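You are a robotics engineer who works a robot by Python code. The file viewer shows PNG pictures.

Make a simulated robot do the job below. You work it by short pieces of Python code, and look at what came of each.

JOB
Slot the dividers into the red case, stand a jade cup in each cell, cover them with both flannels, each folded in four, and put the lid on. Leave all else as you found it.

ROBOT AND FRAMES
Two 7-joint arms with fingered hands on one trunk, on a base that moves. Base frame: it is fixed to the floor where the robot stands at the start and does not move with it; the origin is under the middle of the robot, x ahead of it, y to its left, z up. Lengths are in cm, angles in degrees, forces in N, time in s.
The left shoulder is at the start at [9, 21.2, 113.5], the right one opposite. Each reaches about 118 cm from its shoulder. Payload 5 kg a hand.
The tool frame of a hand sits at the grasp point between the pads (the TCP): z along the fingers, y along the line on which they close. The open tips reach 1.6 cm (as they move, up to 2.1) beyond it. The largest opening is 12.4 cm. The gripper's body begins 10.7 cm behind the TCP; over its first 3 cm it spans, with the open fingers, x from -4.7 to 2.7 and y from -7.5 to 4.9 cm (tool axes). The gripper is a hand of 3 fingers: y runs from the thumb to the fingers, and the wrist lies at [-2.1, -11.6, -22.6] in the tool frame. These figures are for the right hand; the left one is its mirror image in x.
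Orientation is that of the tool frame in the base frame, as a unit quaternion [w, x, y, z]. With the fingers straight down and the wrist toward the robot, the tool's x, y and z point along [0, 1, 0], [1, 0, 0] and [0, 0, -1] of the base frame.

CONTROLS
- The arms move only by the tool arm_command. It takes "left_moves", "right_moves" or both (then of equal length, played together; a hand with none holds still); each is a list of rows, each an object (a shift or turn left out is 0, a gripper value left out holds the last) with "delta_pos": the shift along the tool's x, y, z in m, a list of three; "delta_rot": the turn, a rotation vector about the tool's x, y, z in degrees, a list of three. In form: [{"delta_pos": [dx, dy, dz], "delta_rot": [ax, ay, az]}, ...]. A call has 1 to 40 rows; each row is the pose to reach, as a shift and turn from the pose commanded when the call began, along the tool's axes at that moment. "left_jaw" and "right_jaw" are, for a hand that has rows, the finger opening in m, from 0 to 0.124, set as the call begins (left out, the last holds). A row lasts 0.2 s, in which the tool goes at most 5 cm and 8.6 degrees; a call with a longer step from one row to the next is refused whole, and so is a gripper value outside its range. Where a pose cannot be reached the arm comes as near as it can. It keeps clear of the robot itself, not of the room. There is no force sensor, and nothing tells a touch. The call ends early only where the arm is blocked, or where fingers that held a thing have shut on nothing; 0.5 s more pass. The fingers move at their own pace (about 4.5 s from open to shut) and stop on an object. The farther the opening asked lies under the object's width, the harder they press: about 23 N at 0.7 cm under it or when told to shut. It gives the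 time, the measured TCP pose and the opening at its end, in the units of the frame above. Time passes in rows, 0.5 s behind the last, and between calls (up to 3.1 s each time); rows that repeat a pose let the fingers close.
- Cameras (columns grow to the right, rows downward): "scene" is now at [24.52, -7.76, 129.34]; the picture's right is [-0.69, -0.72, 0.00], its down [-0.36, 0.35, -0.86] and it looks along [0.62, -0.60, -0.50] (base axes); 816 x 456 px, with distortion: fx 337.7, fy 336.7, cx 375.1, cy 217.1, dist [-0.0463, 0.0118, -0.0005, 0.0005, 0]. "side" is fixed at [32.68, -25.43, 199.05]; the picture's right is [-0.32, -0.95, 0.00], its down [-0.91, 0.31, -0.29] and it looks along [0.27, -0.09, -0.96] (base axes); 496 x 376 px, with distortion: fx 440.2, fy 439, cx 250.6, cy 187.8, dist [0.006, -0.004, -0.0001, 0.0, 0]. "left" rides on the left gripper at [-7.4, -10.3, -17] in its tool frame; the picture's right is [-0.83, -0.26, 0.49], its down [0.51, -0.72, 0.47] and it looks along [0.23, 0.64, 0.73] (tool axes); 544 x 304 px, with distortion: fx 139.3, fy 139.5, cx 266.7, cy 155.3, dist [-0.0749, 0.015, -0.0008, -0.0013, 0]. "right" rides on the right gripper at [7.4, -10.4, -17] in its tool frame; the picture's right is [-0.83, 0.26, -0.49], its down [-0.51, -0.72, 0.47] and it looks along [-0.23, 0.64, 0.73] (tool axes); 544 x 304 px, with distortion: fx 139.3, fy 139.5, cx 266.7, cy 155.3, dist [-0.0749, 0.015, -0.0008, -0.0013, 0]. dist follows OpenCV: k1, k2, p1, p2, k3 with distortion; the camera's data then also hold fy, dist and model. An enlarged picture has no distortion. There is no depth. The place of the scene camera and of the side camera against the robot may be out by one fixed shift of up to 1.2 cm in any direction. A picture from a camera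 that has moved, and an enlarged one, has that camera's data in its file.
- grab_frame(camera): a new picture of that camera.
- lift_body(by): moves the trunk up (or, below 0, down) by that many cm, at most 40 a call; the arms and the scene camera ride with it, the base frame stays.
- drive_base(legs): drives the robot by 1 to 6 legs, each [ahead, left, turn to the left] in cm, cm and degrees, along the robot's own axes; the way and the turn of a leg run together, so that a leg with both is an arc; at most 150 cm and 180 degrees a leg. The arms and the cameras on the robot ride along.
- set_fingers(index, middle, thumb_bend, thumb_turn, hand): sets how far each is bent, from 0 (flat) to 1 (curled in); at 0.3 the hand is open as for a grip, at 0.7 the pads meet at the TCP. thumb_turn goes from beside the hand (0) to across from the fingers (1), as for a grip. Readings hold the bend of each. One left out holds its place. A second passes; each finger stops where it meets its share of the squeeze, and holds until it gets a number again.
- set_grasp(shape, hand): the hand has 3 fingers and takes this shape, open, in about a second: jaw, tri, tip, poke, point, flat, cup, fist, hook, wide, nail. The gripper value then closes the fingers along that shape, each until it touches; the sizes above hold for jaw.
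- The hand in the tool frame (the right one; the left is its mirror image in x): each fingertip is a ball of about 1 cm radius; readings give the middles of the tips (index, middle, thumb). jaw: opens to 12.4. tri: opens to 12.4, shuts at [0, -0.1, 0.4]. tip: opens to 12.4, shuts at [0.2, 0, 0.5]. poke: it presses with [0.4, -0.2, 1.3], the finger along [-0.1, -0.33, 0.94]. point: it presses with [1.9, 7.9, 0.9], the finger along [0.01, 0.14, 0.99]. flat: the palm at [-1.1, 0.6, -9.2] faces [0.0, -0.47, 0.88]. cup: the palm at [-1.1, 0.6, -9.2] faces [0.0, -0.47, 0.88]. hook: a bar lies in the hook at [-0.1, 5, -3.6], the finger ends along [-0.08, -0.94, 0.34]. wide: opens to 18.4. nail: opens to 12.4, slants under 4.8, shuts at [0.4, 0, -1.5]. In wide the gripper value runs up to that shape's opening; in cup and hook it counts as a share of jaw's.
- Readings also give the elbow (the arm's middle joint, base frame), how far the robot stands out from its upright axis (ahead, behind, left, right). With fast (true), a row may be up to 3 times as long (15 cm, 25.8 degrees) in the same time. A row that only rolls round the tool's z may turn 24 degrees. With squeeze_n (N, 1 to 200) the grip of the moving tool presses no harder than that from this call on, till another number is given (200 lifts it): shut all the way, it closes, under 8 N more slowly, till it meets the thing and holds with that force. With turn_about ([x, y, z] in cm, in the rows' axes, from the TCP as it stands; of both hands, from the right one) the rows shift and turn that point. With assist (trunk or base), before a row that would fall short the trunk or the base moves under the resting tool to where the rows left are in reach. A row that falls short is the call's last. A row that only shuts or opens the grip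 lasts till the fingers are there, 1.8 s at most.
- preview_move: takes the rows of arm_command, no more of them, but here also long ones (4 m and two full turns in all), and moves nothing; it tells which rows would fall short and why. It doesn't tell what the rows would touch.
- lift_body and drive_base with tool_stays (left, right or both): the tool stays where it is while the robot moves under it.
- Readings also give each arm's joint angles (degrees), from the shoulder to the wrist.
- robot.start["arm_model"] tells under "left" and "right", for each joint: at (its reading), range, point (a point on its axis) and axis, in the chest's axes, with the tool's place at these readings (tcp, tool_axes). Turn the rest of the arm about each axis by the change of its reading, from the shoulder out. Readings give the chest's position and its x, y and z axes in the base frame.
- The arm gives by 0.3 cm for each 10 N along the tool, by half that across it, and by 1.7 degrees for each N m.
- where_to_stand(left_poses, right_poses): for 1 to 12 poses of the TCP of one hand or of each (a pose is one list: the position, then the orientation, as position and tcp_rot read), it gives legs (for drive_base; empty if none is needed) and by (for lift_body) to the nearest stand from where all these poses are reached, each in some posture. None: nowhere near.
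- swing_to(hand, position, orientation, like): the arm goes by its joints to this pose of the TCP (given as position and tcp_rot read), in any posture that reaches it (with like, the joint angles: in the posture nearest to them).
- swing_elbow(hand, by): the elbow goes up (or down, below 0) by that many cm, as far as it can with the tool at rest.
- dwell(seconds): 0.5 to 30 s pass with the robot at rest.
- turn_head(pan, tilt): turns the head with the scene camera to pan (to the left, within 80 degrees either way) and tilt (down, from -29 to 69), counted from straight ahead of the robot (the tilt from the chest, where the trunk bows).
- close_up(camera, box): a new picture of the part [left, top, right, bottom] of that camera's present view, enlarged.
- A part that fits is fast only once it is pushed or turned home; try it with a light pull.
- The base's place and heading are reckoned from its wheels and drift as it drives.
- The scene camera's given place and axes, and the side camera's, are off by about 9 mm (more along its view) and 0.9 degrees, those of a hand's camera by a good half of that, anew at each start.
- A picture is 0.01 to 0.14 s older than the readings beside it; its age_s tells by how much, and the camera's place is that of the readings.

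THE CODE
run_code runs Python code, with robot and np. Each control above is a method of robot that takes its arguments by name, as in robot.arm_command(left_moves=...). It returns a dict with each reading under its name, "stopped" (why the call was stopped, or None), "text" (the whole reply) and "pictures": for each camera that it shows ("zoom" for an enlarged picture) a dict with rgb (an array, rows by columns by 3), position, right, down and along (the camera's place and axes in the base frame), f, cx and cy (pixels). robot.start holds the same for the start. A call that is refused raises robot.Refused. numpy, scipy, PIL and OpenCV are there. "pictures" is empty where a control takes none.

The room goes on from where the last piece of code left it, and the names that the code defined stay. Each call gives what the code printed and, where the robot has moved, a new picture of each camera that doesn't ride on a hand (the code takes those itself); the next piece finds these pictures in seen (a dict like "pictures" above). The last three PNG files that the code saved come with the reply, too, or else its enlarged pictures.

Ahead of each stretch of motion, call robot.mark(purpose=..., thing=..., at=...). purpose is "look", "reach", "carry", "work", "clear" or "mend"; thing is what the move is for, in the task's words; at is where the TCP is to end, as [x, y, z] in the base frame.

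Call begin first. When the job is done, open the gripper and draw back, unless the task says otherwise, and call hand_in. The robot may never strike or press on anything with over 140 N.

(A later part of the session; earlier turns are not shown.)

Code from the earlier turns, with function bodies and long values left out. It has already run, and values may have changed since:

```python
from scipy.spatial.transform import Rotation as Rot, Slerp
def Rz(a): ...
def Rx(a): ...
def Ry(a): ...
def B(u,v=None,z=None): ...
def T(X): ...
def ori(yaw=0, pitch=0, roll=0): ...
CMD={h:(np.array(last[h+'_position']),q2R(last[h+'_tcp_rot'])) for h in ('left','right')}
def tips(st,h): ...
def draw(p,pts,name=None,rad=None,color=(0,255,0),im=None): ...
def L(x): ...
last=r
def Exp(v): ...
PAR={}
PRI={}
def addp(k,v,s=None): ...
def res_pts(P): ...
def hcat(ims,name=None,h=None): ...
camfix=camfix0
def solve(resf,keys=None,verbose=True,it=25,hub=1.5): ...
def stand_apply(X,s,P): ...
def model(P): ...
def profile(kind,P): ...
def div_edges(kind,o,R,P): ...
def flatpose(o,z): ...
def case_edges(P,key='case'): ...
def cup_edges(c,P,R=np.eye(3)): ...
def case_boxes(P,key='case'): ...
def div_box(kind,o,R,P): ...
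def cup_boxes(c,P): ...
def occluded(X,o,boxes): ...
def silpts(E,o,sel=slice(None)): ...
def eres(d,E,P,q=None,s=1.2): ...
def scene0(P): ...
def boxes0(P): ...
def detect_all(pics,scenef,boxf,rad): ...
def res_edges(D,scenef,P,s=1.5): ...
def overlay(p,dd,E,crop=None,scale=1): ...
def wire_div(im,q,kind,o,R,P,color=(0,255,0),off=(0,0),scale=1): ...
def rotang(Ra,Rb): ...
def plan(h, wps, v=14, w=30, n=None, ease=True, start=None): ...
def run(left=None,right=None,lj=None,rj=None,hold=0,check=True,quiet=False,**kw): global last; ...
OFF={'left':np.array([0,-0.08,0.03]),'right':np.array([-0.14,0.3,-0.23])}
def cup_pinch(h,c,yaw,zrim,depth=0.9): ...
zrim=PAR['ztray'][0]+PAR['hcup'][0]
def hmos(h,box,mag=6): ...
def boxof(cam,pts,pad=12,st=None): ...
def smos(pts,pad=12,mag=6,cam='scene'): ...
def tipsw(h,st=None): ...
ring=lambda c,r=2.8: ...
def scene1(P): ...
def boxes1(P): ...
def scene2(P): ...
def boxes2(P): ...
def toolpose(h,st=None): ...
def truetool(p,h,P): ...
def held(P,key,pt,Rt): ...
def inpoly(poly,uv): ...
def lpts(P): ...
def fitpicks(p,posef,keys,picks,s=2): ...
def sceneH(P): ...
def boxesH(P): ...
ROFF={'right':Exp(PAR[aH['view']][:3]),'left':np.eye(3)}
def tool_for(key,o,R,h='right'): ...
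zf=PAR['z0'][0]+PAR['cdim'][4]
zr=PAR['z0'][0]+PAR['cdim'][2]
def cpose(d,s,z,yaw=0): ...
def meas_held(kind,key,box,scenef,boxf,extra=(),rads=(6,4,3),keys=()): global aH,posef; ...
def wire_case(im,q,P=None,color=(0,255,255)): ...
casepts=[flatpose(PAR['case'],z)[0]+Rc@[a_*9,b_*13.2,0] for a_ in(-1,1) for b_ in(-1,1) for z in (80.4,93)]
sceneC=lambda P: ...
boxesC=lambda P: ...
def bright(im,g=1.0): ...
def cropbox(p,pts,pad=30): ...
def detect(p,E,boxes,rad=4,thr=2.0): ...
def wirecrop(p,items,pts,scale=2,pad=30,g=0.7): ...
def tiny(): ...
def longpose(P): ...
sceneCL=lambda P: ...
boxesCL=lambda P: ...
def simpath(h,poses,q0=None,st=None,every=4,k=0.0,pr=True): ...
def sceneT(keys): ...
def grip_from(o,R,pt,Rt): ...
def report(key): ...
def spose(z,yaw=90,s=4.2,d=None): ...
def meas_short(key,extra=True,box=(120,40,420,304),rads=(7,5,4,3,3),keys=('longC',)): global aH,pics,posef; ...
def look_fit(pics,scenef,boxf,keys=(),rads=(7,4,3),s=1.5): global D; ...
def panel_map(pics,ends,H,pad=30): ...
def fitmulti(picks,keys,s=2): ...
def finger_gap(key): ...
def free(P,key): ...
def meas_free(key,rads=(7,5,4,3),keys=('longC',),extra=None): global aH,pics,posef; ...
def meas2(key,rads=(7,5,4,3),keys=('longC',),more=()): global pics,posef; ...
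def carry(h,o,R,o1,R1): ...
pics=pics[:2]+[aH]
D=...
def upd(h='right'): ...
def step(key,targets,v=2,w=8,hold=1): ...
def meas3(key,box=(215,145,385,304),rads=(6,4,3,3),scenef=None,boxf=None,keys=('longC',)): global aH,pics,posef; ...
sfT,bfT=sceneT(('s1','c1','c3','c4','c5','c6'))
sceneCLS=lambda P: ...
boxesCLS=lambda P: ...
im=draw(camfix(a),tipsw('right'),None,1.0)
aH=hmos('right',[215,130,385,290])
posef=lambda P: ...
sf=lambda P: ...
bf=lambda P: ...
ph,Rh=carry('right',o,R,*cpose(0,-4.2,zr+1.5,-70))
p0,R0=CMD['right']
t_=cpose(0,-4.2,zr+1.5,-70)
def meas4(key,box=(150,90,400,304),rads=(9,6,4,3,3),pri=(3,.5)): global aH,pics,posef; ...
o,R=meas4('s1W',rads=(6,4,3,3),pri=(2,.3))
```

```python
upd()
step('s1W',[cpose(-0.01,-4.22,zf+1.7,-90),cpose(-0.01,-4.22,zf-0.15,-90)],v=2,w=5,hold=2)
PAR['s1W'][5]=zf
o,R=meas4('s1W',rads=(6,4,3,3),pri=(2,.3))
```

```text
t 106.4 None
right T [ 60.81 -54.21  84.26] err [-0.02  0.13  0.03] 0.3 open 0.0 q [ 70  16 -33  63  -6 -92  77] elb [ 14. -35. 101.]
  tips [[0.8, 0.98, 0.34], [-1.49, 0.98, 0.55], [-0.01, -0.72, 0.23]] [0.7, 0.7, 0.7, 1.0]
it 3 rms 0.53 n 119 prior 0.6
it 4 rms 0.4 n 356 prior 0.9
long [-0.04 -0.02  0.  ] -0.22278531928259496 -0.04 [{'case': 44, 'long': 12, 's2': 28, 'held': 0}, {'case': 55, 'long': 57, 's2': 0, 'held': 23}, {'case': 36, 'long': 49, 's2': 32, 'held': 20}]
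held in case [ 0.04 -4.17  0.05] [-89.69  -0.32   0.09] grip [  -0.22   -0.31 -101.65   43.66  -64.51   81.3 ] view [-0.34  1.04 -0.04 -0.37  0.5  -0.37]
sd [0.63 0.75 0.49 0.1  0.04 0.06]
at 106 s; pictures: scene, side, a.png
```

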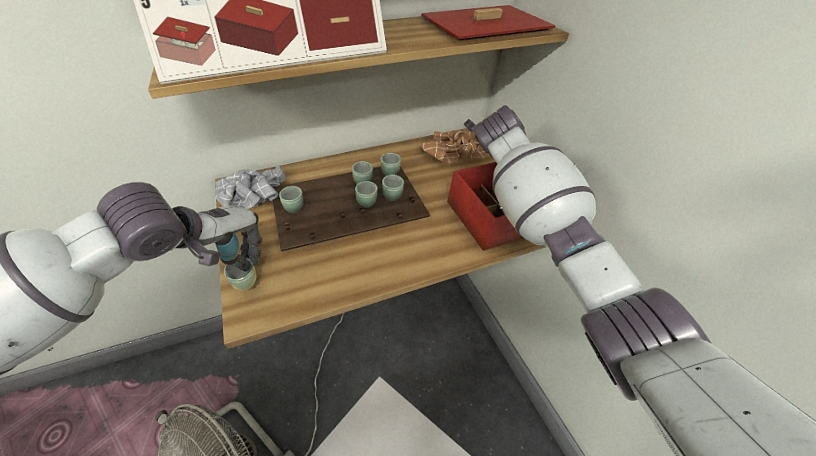

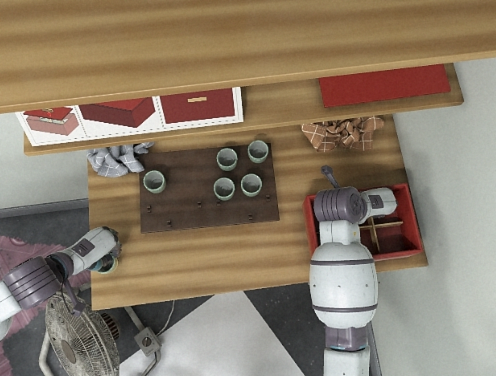

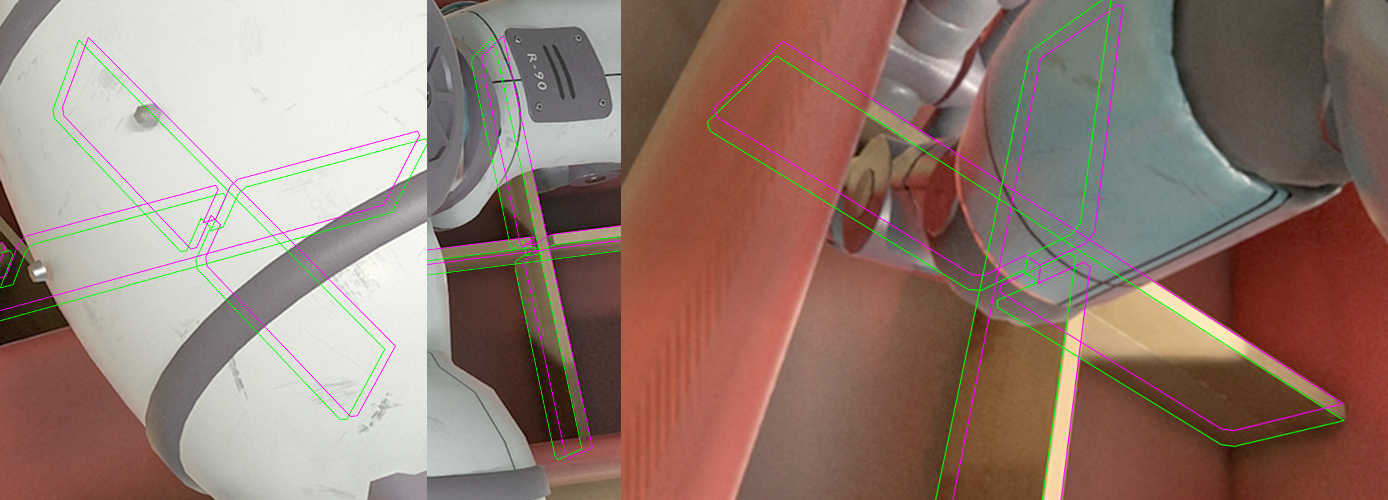

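```python
def cup_held(P,key,pt,Rt):
    d=P[key]; return pt+Rt@d[2:], Rt@Exp([d[0],d[1],0])@np.diag([1,-1,-1.])
def meas_cup(h,key,init,extra=('scene',),rads=(12,8,5,3),name='a.png',scenef=lambda P:{},boxf=lambda P:{}):
    global aH,pics,posef
    if key not in PAR: addp(key,init,[8,8,1,1,1])
    pt,Rt=toolpose(h); c,R=cup_held(PAR,key,pt+OFF[h],Rt); pts=ring(c,3)+ring(c-[0,0,5],3)
    aH=hmos(h,boxof(h,pts,10)); posef=lambda P:cup_held(P,key,*truetool(aH,h,P))
    pics=[aH]+[(smos(pts,8,cam=e) if e in('scene','side') else hmos(e,boxof(e,pts,10))) for e in extra]
    sf=lambda P:dict(scenef(P),cup=cup_edges(posef(P)[0],P,posef(P)[1])); bf=lambda P:dict(boxf(P),cup=[])
    SD=look_fit(pics,sf,bf,[key],rads=rads)
    c,R=posef(PAR); print(key,PAR[key],'sd',SD[key],'rim',T(c),'axis',T(R[:,2]),[len(dd['cup']['I']) for p,dd in D])
    a_=np.arange(16)*np.pi/8; rr=[c+R@[2.8*np.cos(t),2.8*np.sin(t),0] for t in a_]+[c+R@[1.8*np.cos(t),1.8*np.sin(t),-4.97] for t in a_]
    ims=[]
    for p in pics:
        x0,y0,x1,y1=cropbox(p,pts,15); ims.append(draw(camfix(p),rr)[y0:y1,x0:x1])
    hcat(ims,name,380); return c,R
OFF['left']=np.array([0.05,-0.2,-0.15])
c,R=meas_cup('left','k2',[0,0,0.1,-2.6,-0.4],extra=('scene','side'))
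```

```text
it 4 rms 0.9 n 75 prior 4.9
k2 [ 3.07 -3.78  0.08 -2.7  -0.63] sd [0.48 0.46 0.03 0.02 0.05] rim [55.11 16.13 87.55] axis [0.08 0.02 1.  ] [23, 28, 24]
at 106 s; pictures: a.png
```

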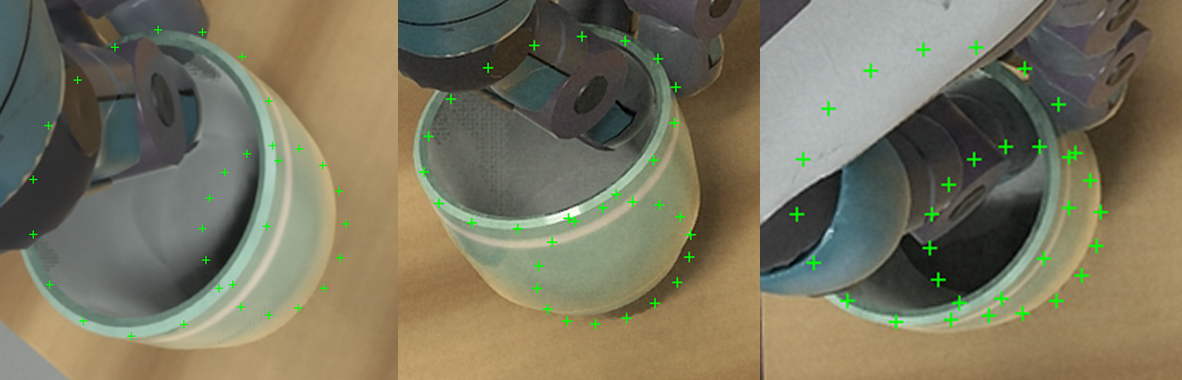

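```python
def cell_tool(h,key,d,s,yaw,dz=0):
    R=ori(yaw); c=cpose(d,s,zf+PAR['hcup'][0]+dz)[0]; return c-R@PAR[key][2:]-OFF[h],R
PAR['k2'][2:]=[0.08,-2.65,-0.55]
p0,R0=CMD['right']
plR=plan('right',[(p0+[0,0,4],R0,8),(p0+B(-0.5,0.5,10.8),R0,14),(B(48,-50,99),ori(-50),18),(B(33,-47,101),ori(-10),16)],w=40)
spR=simpath('right',plR,every=7)
pc,Rc2=cell_tool('left','k2',4.1,8.75,-90)
plL=plan('left',[(B(58,10,94),ori(-45),12),(B(59,-15,97.5),ori(-70),18),(pc+[0,0,11.3],Rc2,15)],w=30)
spL=simpath('left',plL+plan('left',[(pc,Rc2)],start=plL[-1]),every=6)
print(len(plR),len(plL))
```

```text
6 [ 60. -54.  96.] [  74   19  -32   73   -3 -101   70] m 14 e 0.0 elb [ 14. -38. 104.] wr [ 56. -41. 117.]
   13 [ 41. -48. 100.] [ 53  44 -17 113  36 -91  32] m 24 e 0.0 elb [ -9. -47. 101.] wr [ 30. -44. 123.]
   17 [ 33. -47. 101.] [ 42  54  -8 120  55 -83  15] m 24 e 0.0 elb [-18. -49. 104.] wr [ 21. -47. 124.]
   5 [58.  7. 95.] [ 51  54 -31 122  51 -74  21] m 22 e 0.0 elb [ 35.  56. 105.] wr [ 52.  17. 118.]
   11 [ 59. -15.  97.] [ 70  30 -43 103  54 -79   5] m 36 e 0.0 elb [ 44.  35. 103.] wr [ 57.  -3. 120.]
   17 [ 60. -33.  97.] [ 80  11 -50  77  56 -74 -10] m 34 e 0.0 elb [ 45.  18. 107.] wr [ 60. -22. 120.]
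   23 [ 60. -44.  97.] [ 87  -2 -51  54  60 -69 -25] m 21 e 0.0 elb [ 42.   7. 112.] wr [ 62. -32. 119.]
   29 [ 60. -44.  86.] [ 82  -4 -52  47  60 -62 -31] m 19 e 0.0 elb [ 40.   6. 108.] wr [ 62. -32. 108.]
18 23
at 106 s; pictures: none, as the robot has not moved
```

```python
robot.mark(purpose='clear',thing='short divider',at=L(plR[-1][0]))
r=run(right=[CMD['right']],rj=2.0,check=False,quiet=True)
robot.mark(purpose='carry',thing='jade cup',at=L(pc))
r=run(right=plR,left=plL,rj=2.8)
sceneG=lambda P:dict(sceneCLS(P),s1=div_edges('short',*free(P,'s1W'),P)); boxesG=lambda P:dict(boxesCLS(P),s1=[div_box('short',*free(P,'s1W'),P)])
def hand_off(h,pts,scenef,boxf,rads=(14,9,5,3),mag=5):
    global aH
    aH=hmos(h,boxof(h,pts,8),mag); PRI[aH['view']]=(PAR[aH['view']].copy(),np.array([.6,.6,.6,.3,.3,.3]))
    look_fit([aH],scenef,boxf,rads=rads); upd(h); print(h,'view',PAR[aH['view']],{k:len(d['I']) for k,d in D[0][1].items()}); return aH
a=hand_off('left',casepts,sceneG,boxesG); b=hand_off('right',casepts,sceneG,boxesG)
def wire_grid(p):
    im=wire_case(bright(p['rgb'],0.85),camfix(p)); wire_div(im,camfix(p),'long',*longpose(PAR),PAR)
    for k in ('s1W','s2W'): wire_div(im,camfix(p),'short',*free(PAR,k),PAR)
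    return im
def cup_ring(h,key,p,im):
    c,R=cup_held(PAR,key,CMD[h][0]+OFF[h],CMD[h][1]); return draw(camfix(p),ring(c)+ring(c-[0,0,4.97],1.8),im=im)
PAR['k2'][:2]=0
hcat([cup_ring('left','k2',p,wire_grid(p)) for p in (a,b)],'a.png',600);
```

```text
t 112.9 None
left T [ 60.   -43.55  97.11] err [-0.    0.02 -0.02] 0.2 open 0.0 q [ 88  -1 -52  54  62 -69 -24] elb [ 43.   7. 112.]
  tips [[-0.99, 0.51, 0.5], [1.46, 0.62, 0.56], [-0.01, -1.0, 0.35]] [0.7, 0.71, 0.7, 1.0]
right T [ 33.06 -46.98 101.02] err [0.06 0.02 0.02] 0.1 open 2.81 q [ 41  53  -7 120  55 -83  15] elb [-18. -49. 103.]
  tips [[0.82, 2.38, 0.49], [-1.43, 2.43, 0.46], [-0.05, -2.5, 0.3]] [0.61, 0.61, 0.61, 1.0]
it 3 rms 0.58 n 165 prior 2.3
left view [-0.14 -0.28 -0.11 -0.36 -0.16 -0.08] {'case': 46, 'long': 36, 's2': 40, 's1': 43}
it 3 rms 0.7 n 184 prior 3.3
right view [ 0.21  0.19 -0.26 -0.06  0.2  -0.29] {'case': 52, 'long': 58, 's2': 36, 's1': 38}
at 113 s; pictures: scene, side, a.png
```

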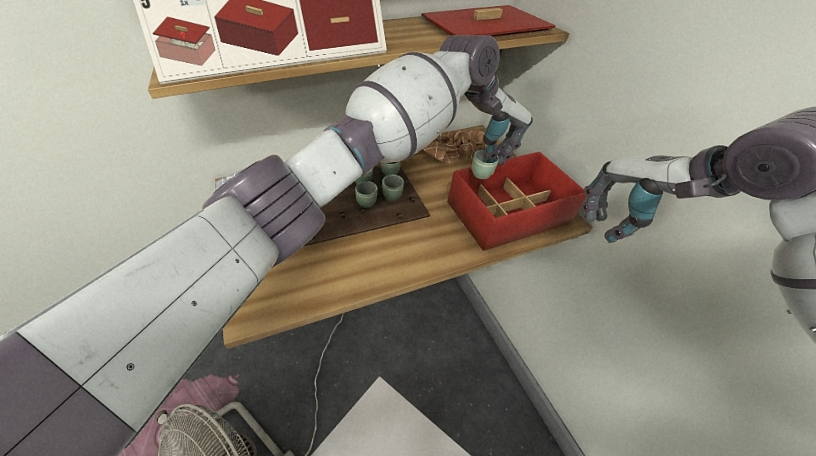

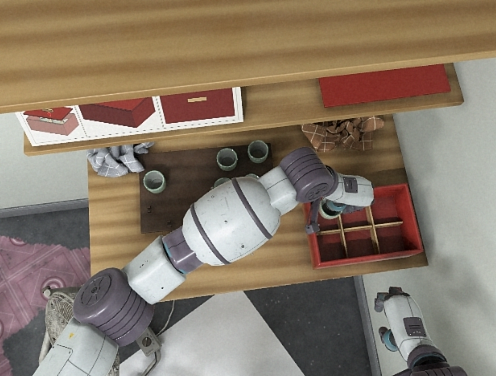

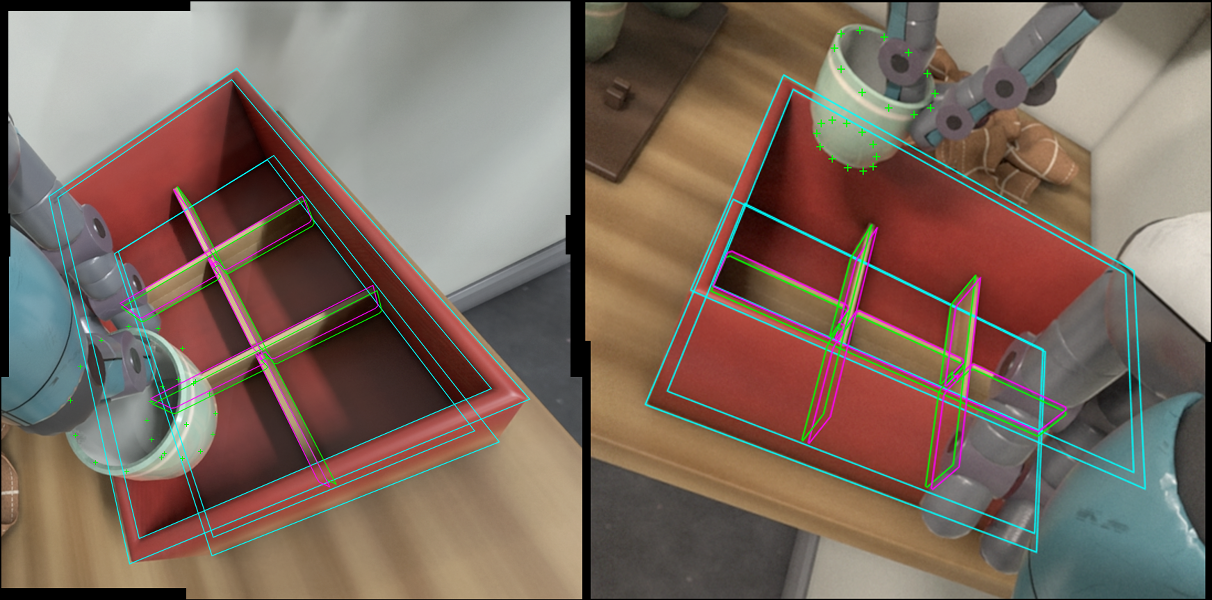

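```python
pc,Rc2=cell_tool('left','k2',4.1,8.75,-90,-0.05)
r=run(left=plan('left',[(pc+[0,0,8],Rc2,8),(pc+[0,0,1.2],Rc2,9),(pc,Rc2,3)]))
a=hand_off('left',casepts,sceneG,boxesG,rads=(7,4,3)); b=smos(casepts,5)
hcat([cup_ring('left','k2',p,wire_grid(p)) for p in (a,b)],'a.png',560);
print('rim z',(CMD['left'][0]+OFF['left']+CMD['left'][1]@PAR['k2'][2:])[2]-zf)
```

```text
t 115.5 None
left T [ 60.41 -43.55  85.74] err [-0.   -0.02  0.02] 0.2 open 0.0 q [ 87  -1 -65  46  72 -56 -29] elb [ 42.   7. 111.]
  tips [[-0.99, 0.51, 0.5], [1.46, 0.62, 0.56], [0.01, -1.08, 0.27]] [0.7, 0.71, 0.69, 1.0]
it 3 rms 0.61 n 206 prior 0.6
left view [-0.08 -0.35 -0.09 -0.33 -0.12  0.02] {'case': 73, 'long': 56, 's2': 35, 's1': 42}
rim z 5.0603373053755405
at 116 s; pictures: scene, side, a.png
```

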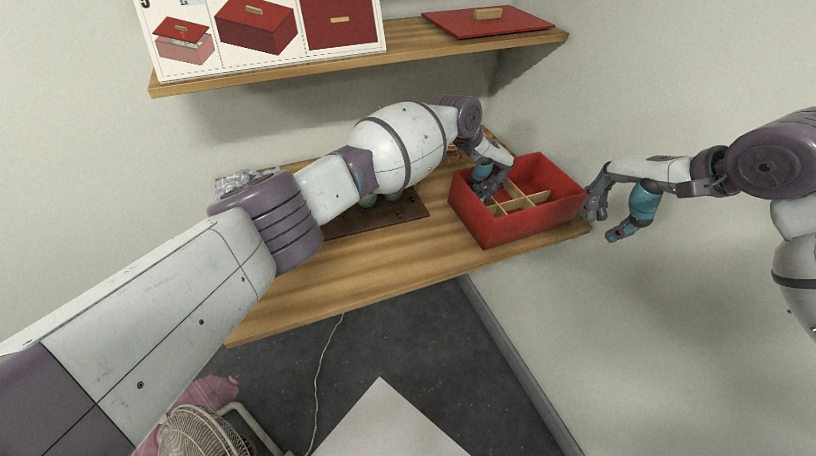

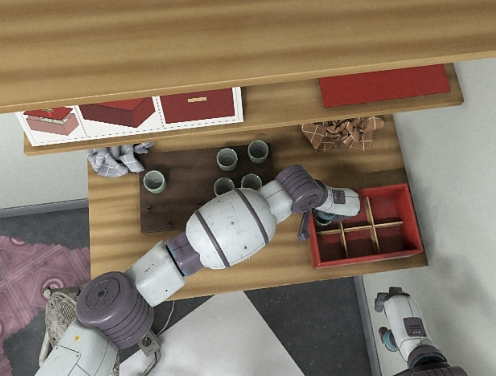

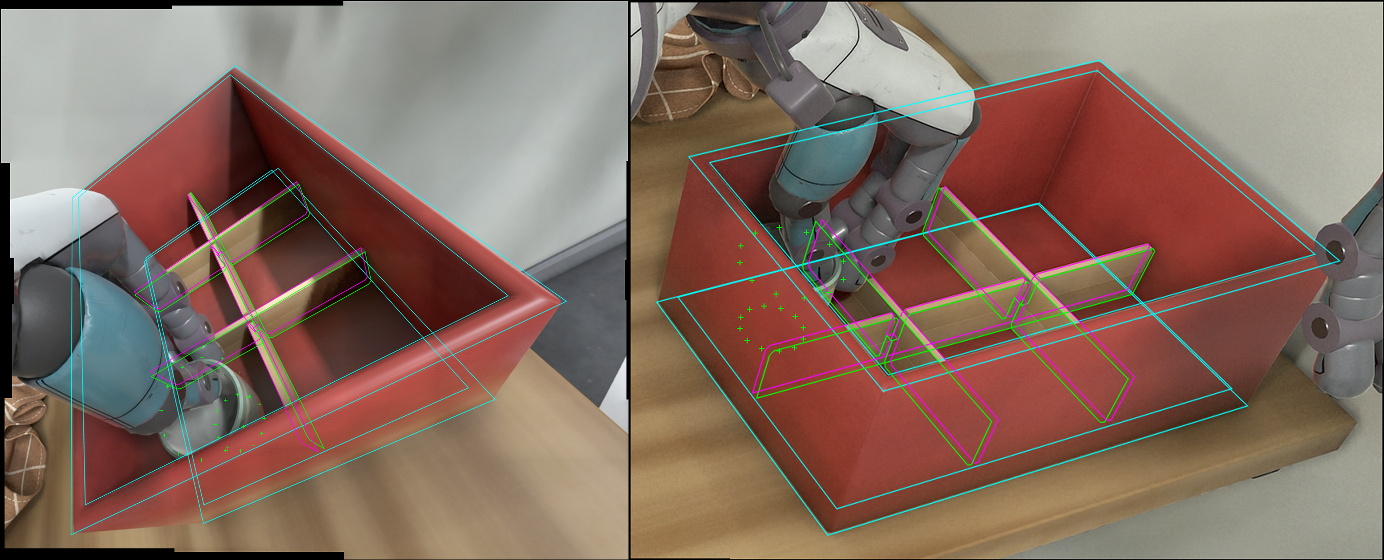

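```python
def release_rows(h,sign=1,up=11.0):
    p0,R0=CMD[h]; y=R0[:,1]*sign
    return [(p0,R0),(p0-y*0.15,R0),(p0-y*0.35+[0,0,0.15],R0),(p0-y*0.45+[0,0,0.6],R0)]
robot.mark(purpose='clear',thing='jade cup',at=L(B(52,22,100)))
p0,R0=CMD['left']; rel=release_rows('left')
plL=rel+plan('left',[(rel[-1][0]+[0,0,3],R0,8),(rel[-1][0]+[0,0,9],R0,15),(B(57,-18,99),ori(-70),20),(B(52,22,100),ori(-20),22)],w=36,start=rel[-1])
OFF['right']=np.array([-0.33,0.42,-0.3])
pg,Rg=cup_pinch('right',PAR['c4'],6,zrim)
plR=plan('right',[(B(50,-36,99),ori(0),16),(pg+B(-2,0,7),Rg,16),(pg+[0,0,3],Rg,9)])
plR=[CMD['right']]*(len(plL)+6-len(plR))+plR
spL=simpath('left',plL,every=99); spR=simpath('right',plR,every=99); print(len(plL),len(plR))
for i in range(8,len(plR),3):
    PL=spL[min(i,len(spL)-1)][1]; PR=spR[i][1]; print(i,T(plL[min(i,len(plL)-1)][0]).round(0),T(plR[i][0]).round(0),np.linalg.norm(PL[5]-PR[5]).round(0),end=' | ')
r=run(left=plL,right=plR,lj=1.3,rj=2.3)
sfT,bfT=sceneT(('c1','c3','c4','c5','c6'))
cuppts=[B(*PAR[k],z) for k in ('c1','c3','c4','c5','c6') for z in (81,87)]
a=hand_off('right',cuppts+[B(66,-20,82),B(84,-30,82)],sfT,bfT,rads=(10,6,4,3)); c=smos(casepts,5,cam='side')
im=draw(camfix(a),tips(last,'right')+PAR[a['view']][3:],None,1.0)
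for k in ('c1','c3','c4','c5','c6'): draw(camfix(a),ring(B(*PAR[k],zrim)),im=im)
hcat([im,c['rgb']],'a.png',500);
```

```text
25 [ 52.  22. 100.] [ 64  86 -53 140  47 -68  66] m 4 e 0.0 elb [ 29.  70. 127.] wr [ 42.  28. 123.]
   31 [ 74. -23.  89.] [ 75   9 -40  67  36 -68   2] m 32 e 0.0 elb [ 20. -30. 103.] wr [ 63. -27. 112.]
26 32
8 [ 60. -43.  95.] [ 33. -47. 101.] 45.0 | 11 [ 59. -35.  98.] [ 33. -47. 101.] 45.0 | 14 [ 57. -20.  99.] [ 37. -44. 101.] 47.0 | 17 [56. -8. 99.] [ 45. -39. 100.] 47.0 | 20 [ 54.   5. 100.] [ 53. -34.  98.] 51.0 | 23 [ 52.  18. 100.] [ 63. -28.  97.] 56.0 | 26 [ 52.  22. 100.] [ 70. -24.  94.] 58.0 | 29 [ 52.  22. 100.] [ 74. -23.  91.] 59.0 | Traceback (most recent call last):
  File "code83", line 15, in <module>
    r=run(left=plL,right=plR,lj=1.3,rj=2.3)
  File "code35", line 29, in run
    r=robot.arm_command(**args,**kw); last=r
Refused: row 14 steps farther than a row can; nothing moved
at 116 s; pictures: scene, side
```

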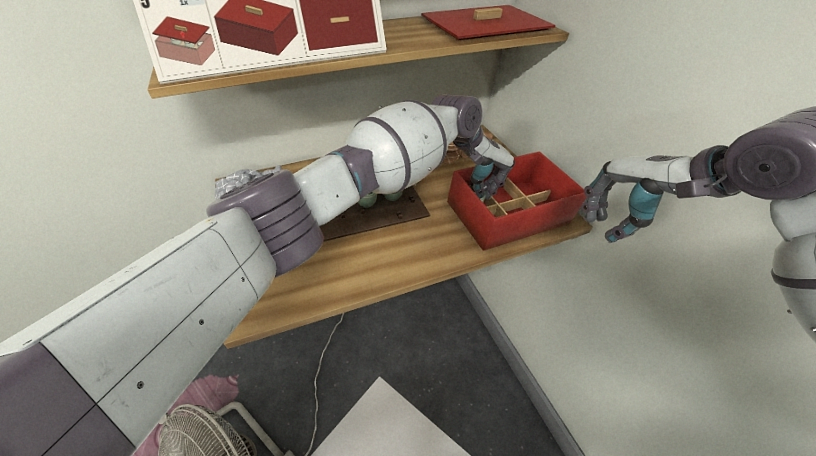

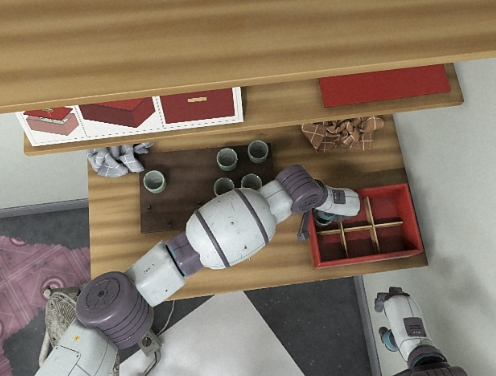

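```python
plan0=plan
def plan(h,wps,v=14,w=30,n=None,ease=True,start=None):
    pl=plan0(h,wps,v,w,n,ease,start)
    while True:
        q=[start or CMD[h]]+pl
        if max(np.linalg.norm(a[0]-b[0]) for a,b in zip(q,q[1:]))<4.85 and max(rotang(a[1],b[1]) for a,b in zip(q,q[1:]))<8.4: return pl
        pl=plan0(h,wps,v,w,len(pl)+1,ease,start)
plL=rel+plan('left',[(rel[-1][0]+[0,0,3],R0,9),(rel[-1][0]+[0,0,9],R0,16),(B(59,-18,98),ori(-70),19),(B(63,23,95),ori(-20),20)],w=36,start=rel[-1])
plR=plan('right',[(B(50,-36,99),ori(0),16),(pg+B(-2,0,7),Rg,16),(pg+[0,0,3],Rg,9)])
plR=[CMD['right']]*(len(plL)+5-len(plR))+plR
spL=simpath('left',plL,every=99); print(len(plL),len(plR))
r=run(left=plL,right=plR,lj=1.3,rj=2.3)
robot.mark(purpose='reach',thing='jade cup',at=L(pg))
sfT,bfT=sceneT(('c1','c3','c4','c5','c6'))
cuppts=[B(*PAR[k],z) for k in ('c1','c3','c4','c5','c6') for z in (81,87)]
a=hand_off('right',cuppts+[B(66,-20,82),B(84,-30,82)],sfT,bfT,rads=(10,6,4,3)); c=smos(casepts,5,cam='side')
im=draw(camfix(a),tips(last,'right')+PAR[a['view']][3:],None,1.0)
for k in ('c1','c3','c4','c5','c6'): draw(camfix(a),ring(B(*PAR[k],zrim)),im=im)
hcat([im,c['rgb']],'a.png',500);
```

```text
27 [63. 23. 95.] [ 63  80 -53 123  47 -61  56] m 21 e 0.0 elb [ 32.  68. 122.] wr [ 53.  29. 118.]
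28 33
t 123.3 None
left T [63.06 22.96 95.01] err [ 0.06 -0.04  0.01] 0.2 open 1.48 q [ 63  80 -53 123  47 -61  56] elb [ 32.  68. 122.]
  tips [[-0.76, 1.61, 0.49], [1.56, 1.78, 0.53], [0.03, -1.79, 0.32]] [0.66, 0.66, 0.65, 1.0]
right T [ 74.18 -23.14  89.07] err [-0.05  0.09 -0.04] 0.3 open 2.3 q [ 74   9 -40  67  36 -69   2] elb [ 20. -30. 103.]
  tips [[0.85, 2.12, 0.52], [-1.43, 2.07, 0.45], [-0.03, -2.34, 0.35]] [0.63, 0.63, 0.63, 1.0]
it 3 rms 0.48 n 118 prior 0.3
right view [ 0.13  0.16  0.23 -0.3   0.48 -0.32] {'c1': 18, 'c3': 36, 'c4': 28, 'c5': 36, 'c6': 0}
at 123 s; pictures: scene, side, a.png
```

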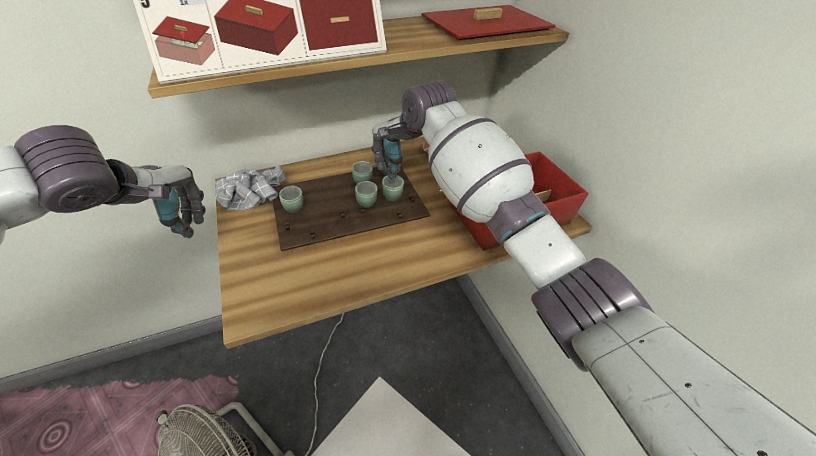

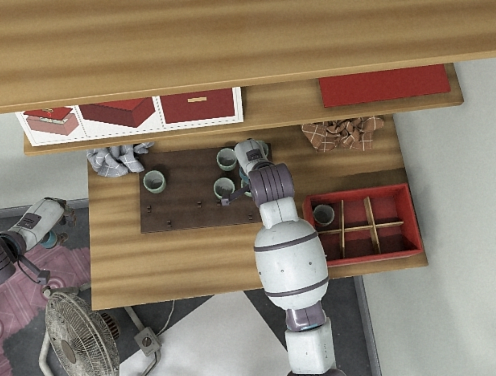

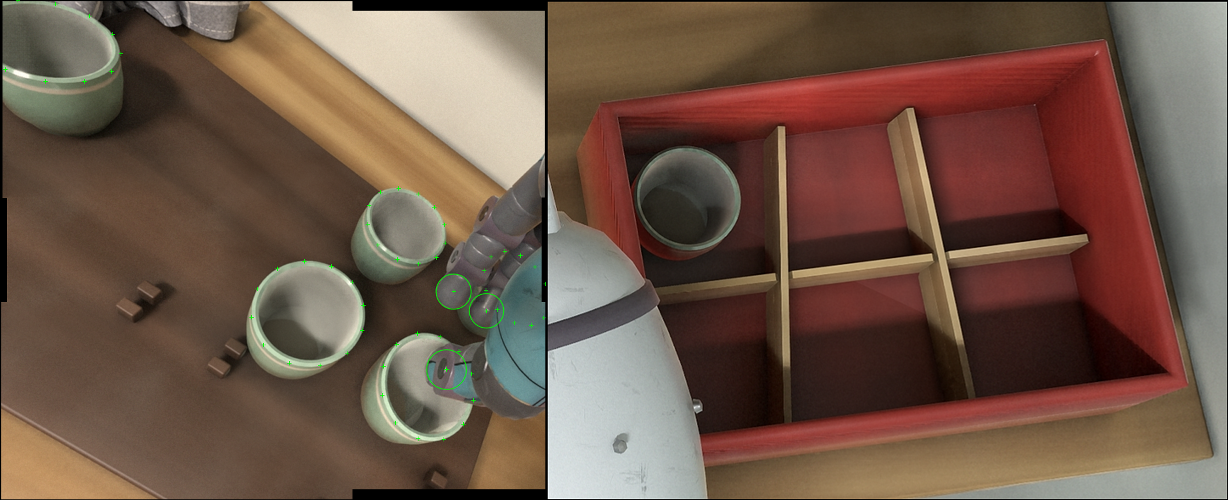

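```python
def cup_pinch(h,c,yaw,zrim,depth=0.9,inside=False):
    R=ori(yaw); sx=1 if h=='left' else -1
    off=np.array([0.1*sx,-2.6,-(depth-0.45)]) if not inside else np.array([0.35*sx,2.4,-(depth-0.45)])
    return B(c[0],c[1],zrim)-R@off-OFF[h],R,off
def pick_and_carry(k,yaw,cell,inside=False,depth=0.9):
    global pc,Rc2
    pg,Rg,off=cup_pinch('right',PAR[k],yaw,zrim,depth,inside)
    key='k'+k[1]; addp(key,np.r_[0,0,off],[8,8,1,1,1])
    r=run(right=plan('right',[(pg,Rg,5)]),quiet=True)
    r=run(right=[CMD['right']],rj=0,check=False,squeeze_n=15)
    OFF['right']=np.array([-0.22,0.4,-0.38])
    pc,Rc2=cell_tool('right',key,*cell)
    robot.mark(purpose='carry',thing='jade cup',at=L(pc))
    Rm=Slerp([0,1],Rot.from_matrix([Rg,Rc2]))(0.6).as_matrix()
    mid=T(pc); g=T(pg)
    pl=plan('right',[(pg+B(-0.6,0,2.2),Rg,7),(pg+B(-6,-1,8),Rg,15),(B((g[0]-6)*0.35+mid[0]*0.65,max(mid[1]+6,min(-32,g[1]-6)),97.6),Rm,19),(pc+[0,0,11.2],Rc2,13)])
    simpath('right',pl+plan('right',[(pc,Rc2)],start=pl[-1]),every=len(pl))
    return key,pl
key,pl=pick_and_carry('c4',6,(-4.55,-8.15,0))
```

```text
t 126.0 None
right T [ 74.24 -23.27  86.13] err [-0.08  0.1  -0.03] 0.2 open 0.0 q [ 73   8 -40  65  36 -66   1] elb [ 19. -30. 102.]
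  tips [[0.89, 0.83, 0.51], [-1.51, 0.66, 0.48], [-0.01, -0.9, 0.32]] [0.7, 0.71, 0.69, 1.0]
   20 [ 54. -58.  97.] [ 70  36 -23  75  55 -76 -15] m 39 e 0.0 elb [  3. -47. 106.] wr [ 43. -60. 120.]
   26 [ 54. -58.  86.] [ 64  34 -24  70  54 -67 -19] m 48 e 0.0 elb [  2. -45. 102.] wr [ 43. -60. 109.]
at 126 s; pictures: scene, side
```

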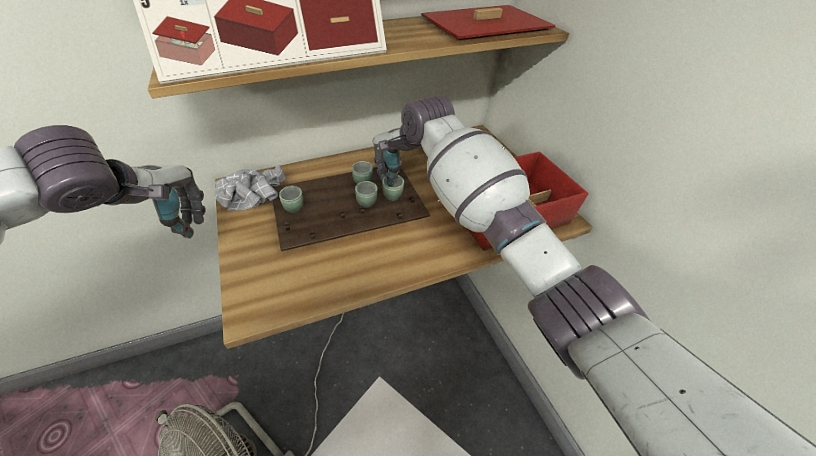

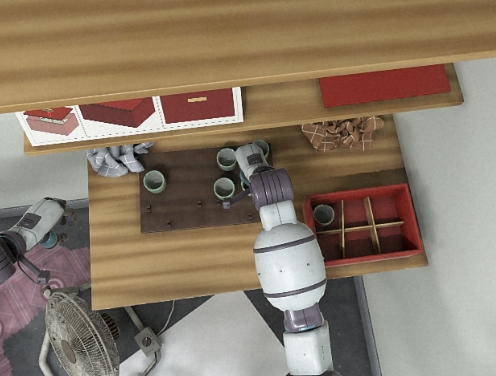

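```python
r=run(right=pl)
def check_hover(key):
    a=hand_off('right',casepts+[CMD['right'][0]+[0,0,2]],sceneG,boxesG,rads=(10,6,4,3)); b=smos(casepts+[CMD['right'][0]+[0,0,3]],5)
    hcat([cup_ring('right',key,p,wire_grid(p)) for p in (a,b)],'a.png',520)
check_hover(key)
```

```text
t 130.6 None
right T [ 54.42 -58.2   97.25] err [-0.01  0.05 -0.11] 0.4 open 0.0 q [ 70  37 -24  75  55 -76 -14] elb [  3. -47. 106.]
  tips [[0.87, 0.75, 0.45], [-1.45, 0.69, 0.49], [-0.04, -0.9, 0.3]] [0.7, 0.71, 0.7, 1.0]
it 3 rms 0.49 n 149 prior 0.3
right view [ 0.16 -0.01  0.22 -0.18  0.48 -0.43] {'case': 49, 'long': 78, 's2': 10, 's1': 12}
at 131 s; pictures: scene, side, a.png
```

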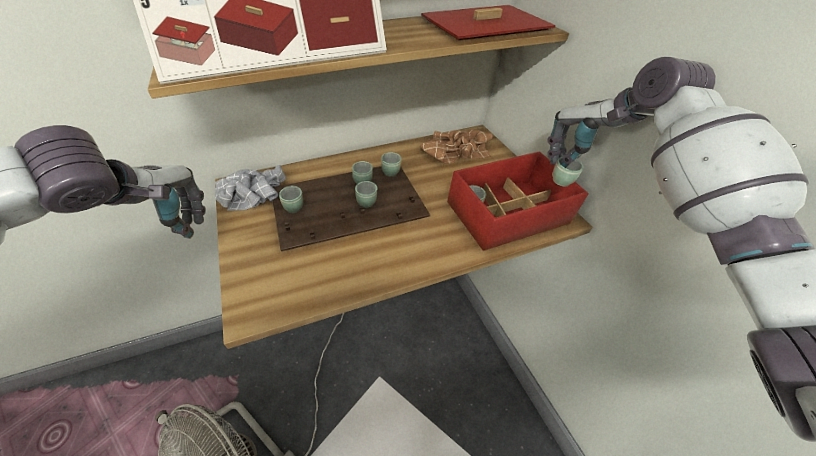

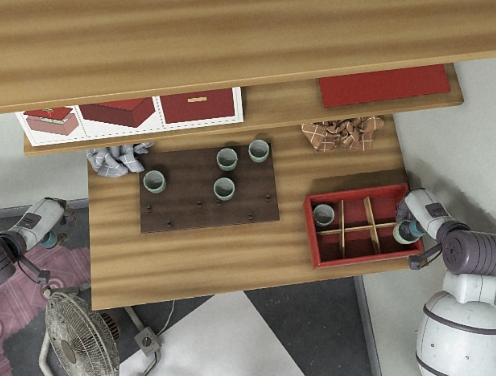

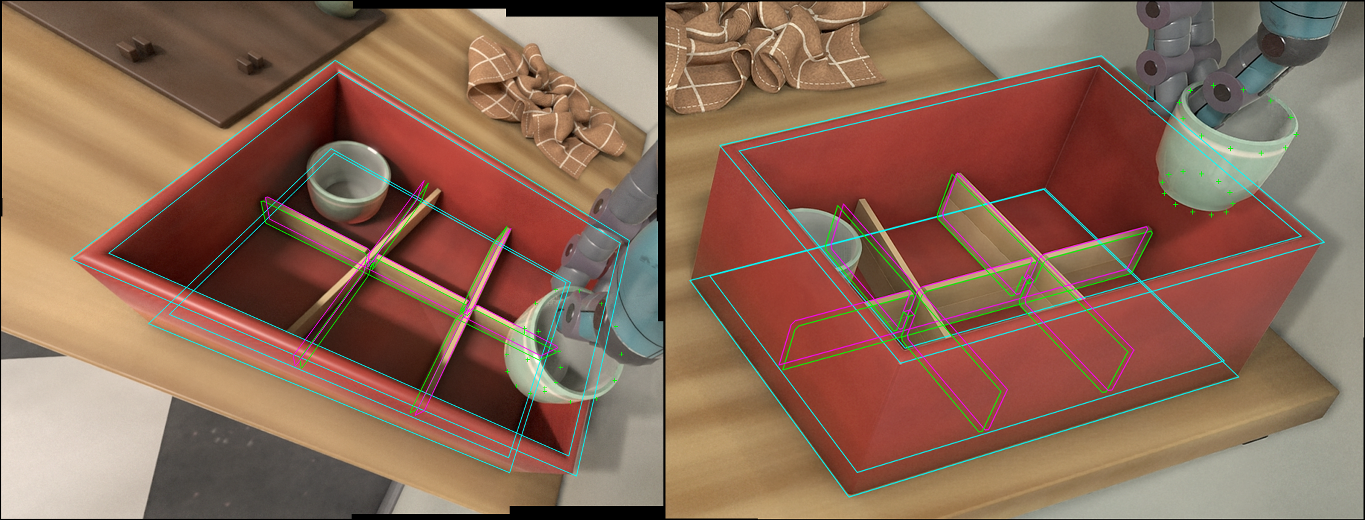

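```python
def regrid(init=None):
    if init is not None:
        o_,R_=free(PAR,'s2W'); PAR['s2W'][:3]=Rot.from_matrix(Rz(init)@R_).as_rotvec(degrees=True)
    for k in ('s1W','s2W'): PRI[k]=(PAR[k].copy(),np.array([3,3,6,.2,.2,.2]))
    pics=[smos(casepts,5),smos(casepts,5,cam='side')]
    look_fit(pics,sceneG,boxesG,['s1W','s2W','longC'],rads=(9,6,4,3))
    oc,Rc=flatpose(PAR['case'],zf)
    for k in ('s2W','s1W'):
        o_,R_=free(PAR,k); print(k,Rc.T@(o_-oc),Rot.from_matrix(Rc.T@R_).as_euler('ZYX',degrees=True),[len(dd[k[:2]]['I']) for p,dd in D])
    print('long',PAR['longC']-np.r_[PAR['case'],0]); return pics
pics=regrid(-7)
pc,Rc2=cell_tool('right',key,-4.55,-8.15,0,-0.08)
def lower():
    r=run(right=plan('right',[(pc+[0,0,8],Rc2,8),(pc+[0,0,1.2],Rc2,9),(pc,Rc2,3)]))
lower()
robot.mark(purpose='clear',thing='jade cup',at=L(pc+[0,0,10]))
r=robot.set_fingers(thumb_bend=0.64,hand='right'); last=r; print(r['right_fingertips'],r['right_bend'],r['stopped'])
a=hand_off('right',casepts,sceneG,boxesG,rads=(7,4,3)); b=smos(casepts,5)
hcat([cup_ring('right',key,p,wire_grid(p)) for p in (a,b)],'a.png',520);
```

```text
it 3 rms 0.26 n 523 prior 2.6
s2W [-0.04  4.16  0.06] [80.51 -1.18 -0.27] [36, 57]
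s1W [-0.06 -4.16  0.06] [-89.73   2.74   0.1 ] [41, 58]
long [-0.03 -0.12 -0.19 -0.24]
t 132.8 None
right T [ 54.36 -58.32  86.3 ] err [-0.05  0.07  0.07] 0.2 open 0.0 q [ 64  34 -24  70  54 -67 -19] elb [  2. -45. 102.]
  tips [[0.87, 0.75, 0.45], [-1.48, 0.57, 0.35], [-0.09, -1.09, 0.28]] [0.7, 0.71, 0.7, 1.0]
[[0.89, 0.78, 0.47], [-1.53, 0.52, 0.34], [-0.03, -1.8, 0.33]] [0.7, 0.71, 0.64, 1.0] None
it 4 rms 0.84 n 235 prior 0.9
right view [ 0.32  0.31 -0.01 -0.26  0.41 -0.47] {'case': 58, 'long': 70, 's2': 54, 's1': 53}
at 134 s; pictures: scene, side, a.png
```

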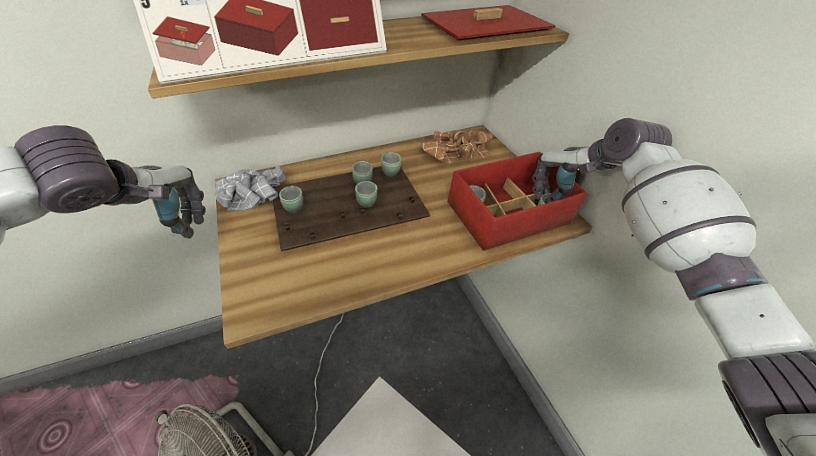

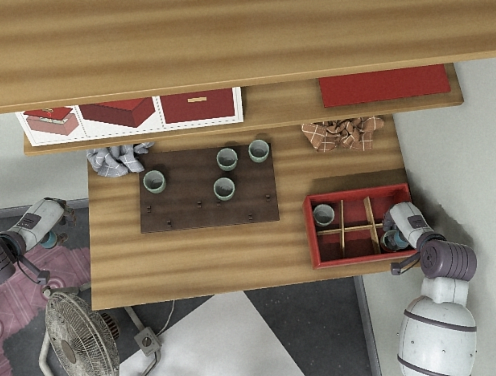

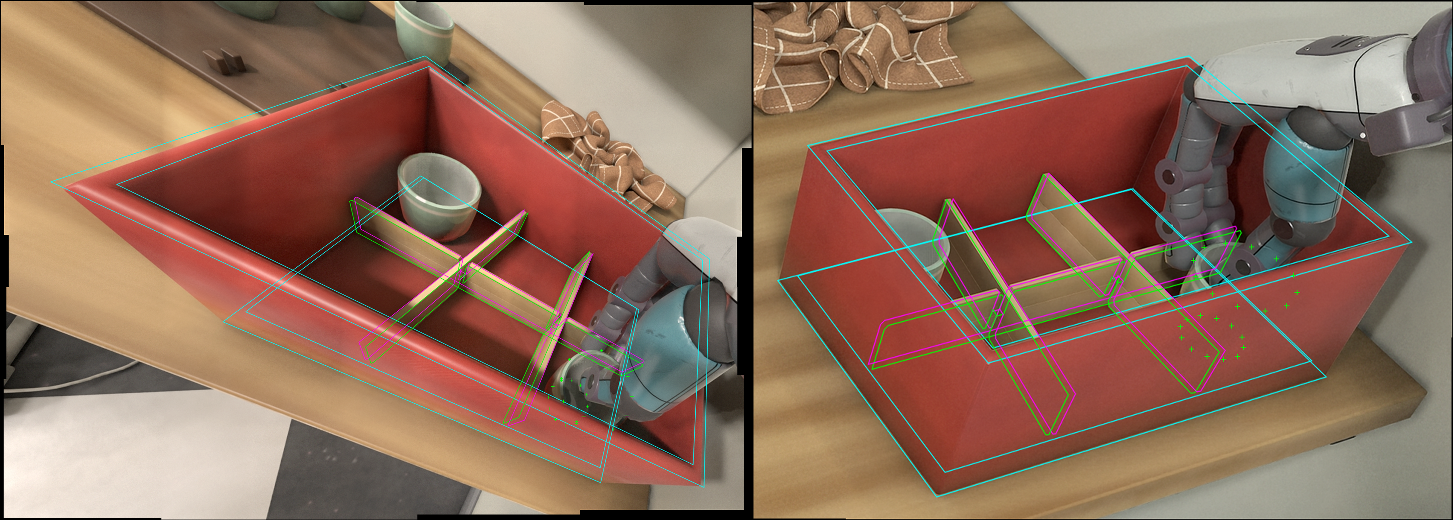

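```python
def out_and_over(k,yaw,inside=False,jaw=2.3,sign=1,depth=0.9,via=None):
    p0,R0=CMD['right']; y=R0[:,1]*sign
    OFF['right']=np.array([-0.34,0.47,-0.33])
    pg,Rg,off=cup_pinch('right',PAR[k],yaw,zrim,depth,inside); g=T(pg); t0=T(p0)
    Rm=Slerp([0,1],Rot.from_matrix([R0,Rg]))(0.5).as_matrix()
    first=[(p0+y*0.1+[0,0,0.5],R0),(p0+y*0.1+[0,0,1.7],R0)]
    pl=first+plan('right',[(p0+[0,0,7.5],R0,14),(B(t0[0]+2,t0[1]+5,96),None,17),(via or B((t0[0]+g[0])/2,(t0[1]+g[1])/2+2,96.5),Rm,20),(pg+B(-2.5,0,6),Rg,18),(pg+[0,0,3],Rg,9)],start=first[-1])
    r=run(right=pl,rj=jaw)
    robot.mark(purpose='reach',thing='jade cup',at=L(pg))
    ks=[x for x in LEFTC]; sfT,bfT=sceneT(ks)
    pts=[B(*PAR[x],z) for x in ks for z in (81,87)]+ring(B(*PAR[k],zrim),5)
    a=hand_off('right',pts,sfT,bfT,rads=(10,6,4,3)); c=smos(casepts,5,cam='side')
    im=draw(camfix(a),tips(last,'right')+PAR[a['view']][3:],None,1.0)
    for x in ks: draw(camfix(a),ring(B(*PAR[x],zrim)),im=im)
    hcat([im,c['rgb']],'a.png',450)
LEFTC=['c1','c3','c5','c6']
out_and_over('c1',0)
```

```text
t 139.9 None
right T [78.55  2.42 89.23] err [-0.05  0.06  0.09] 0.3 open 2.44 q [ 88  -4 -72  60  38 -63  38] elb [ 29. -22. 111.]
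  tips [[0.91, 2.29, 0.51], [-1.46, 2.09, 0.54], [-0.02, -2.15, 0.35]] [0.63, 0.63, 0.62, 1.0]
it 4 rms 0.7 n 105 prior 2.1
right view [-0.2   0.53 -0.31 -0.28  0.19 -0.26] {'c1': 28, 'c3': 23, 'c5': 36, 'c6': 18}
at 140 s; pictures: scene, side, a.png
```

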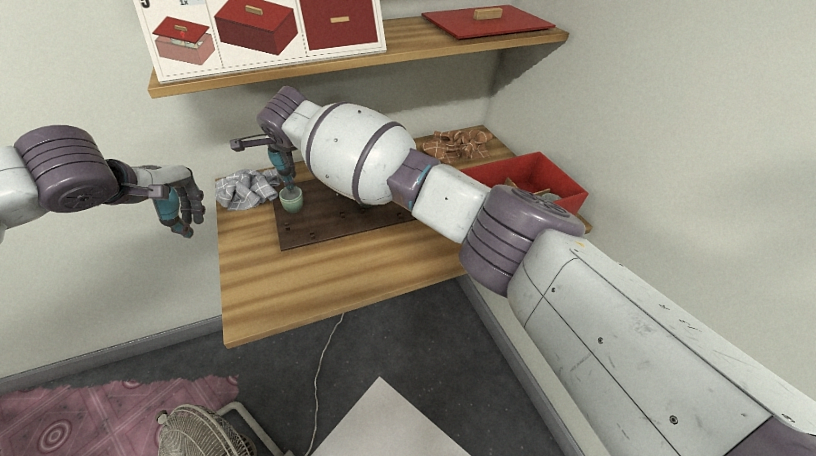

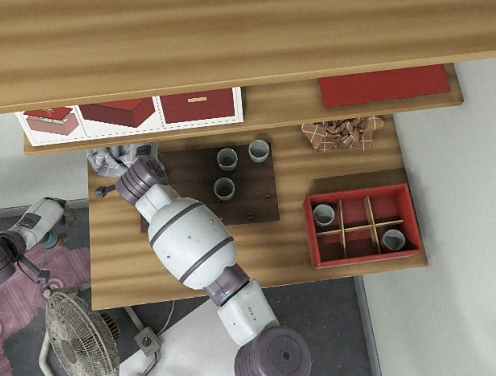

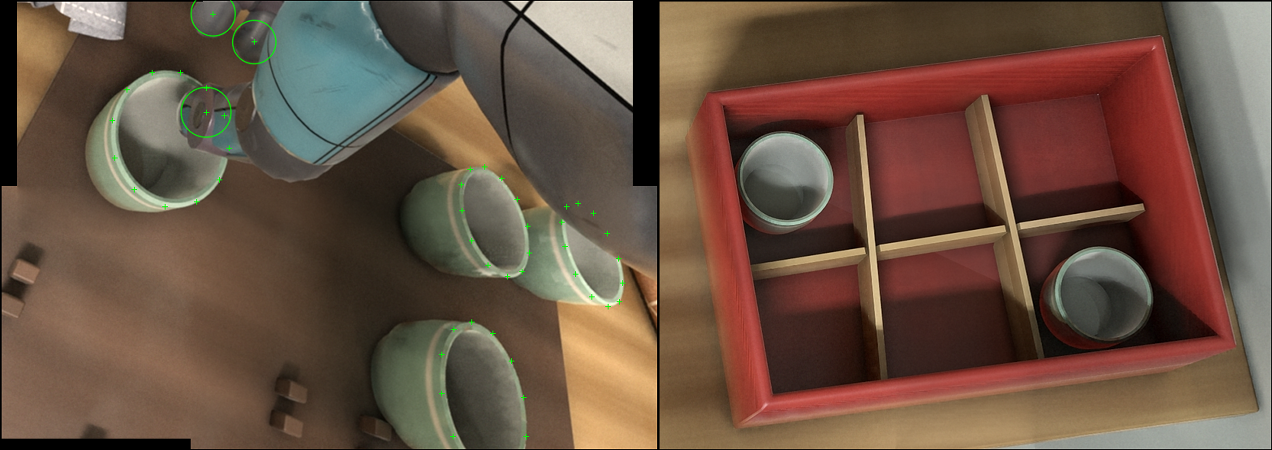

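```python
key,pl=pick_and_carry('c1',0,(-4.5,8.8,0)); LEFTC.remove('c1')
r=run(right=pl)
pics=regrid(); check_hover(key)
```

```text
t 142.7 None
right T [78.46  2.64 86.08] err [-0.07  0.07  0.11] 0.4 open 0.0 q [ 91  -3 -83  58  44 -57  43] elb [ 29. -22. 113.]
  tips [[0.92, 0.77, 0.52], [-1.43, 0.59, 0.43], [-0.01, -1.04, 0.3]] [0.7, 0.71, 0.69, 1.0]
   20 [ 54. -41.  97.] [ 93  51 -74  96  65 -57  22] m 48 e 0.0 elb [ -0. -54. 119.] wr [ 43. -43. 120.]
   26 [ 54. -41.  86.] [ 86  49 -77  91  60 -48  22] m 53 e 0.0 elb [ -0. -52. 115.] wr [ 43. -43. 109.]
t 147.4 None
right T [ 54.5  -41.27  97.29] err [ 0.03  0.03 -0.07] 0.3 open 0.0 q [ 94  51 -77  95  66 -55  22] elb [ -0. -54. 120.]
  tips [[0.89, 0.77, 0.35], [-1.64, 0.45, 0.42], [-0.01, -0.9, 0.3]] [0.71, 0.71, 0.7, 1.0]
it 4 rms 0.37 n 355 prior 3.8
s2W [-0.24  4.23  0.15] [79.85 -1.38  2.04] [25, 3]
s1W [ 0.1  -4.2   0.06] [-89.59   1.63   0.29] [19, 33]
long [ 0.01 -0.1   1.59  0.03]
it 3 rms 0.68 n 126 prior 4.8
right view [-1.04  0.19 -0.7  -0.12  0.45 -0.27] {'case': 40, 'long': 56, 's2': 5, 's1': 25}
at 147 s; pictures: scene, side, a.png
```

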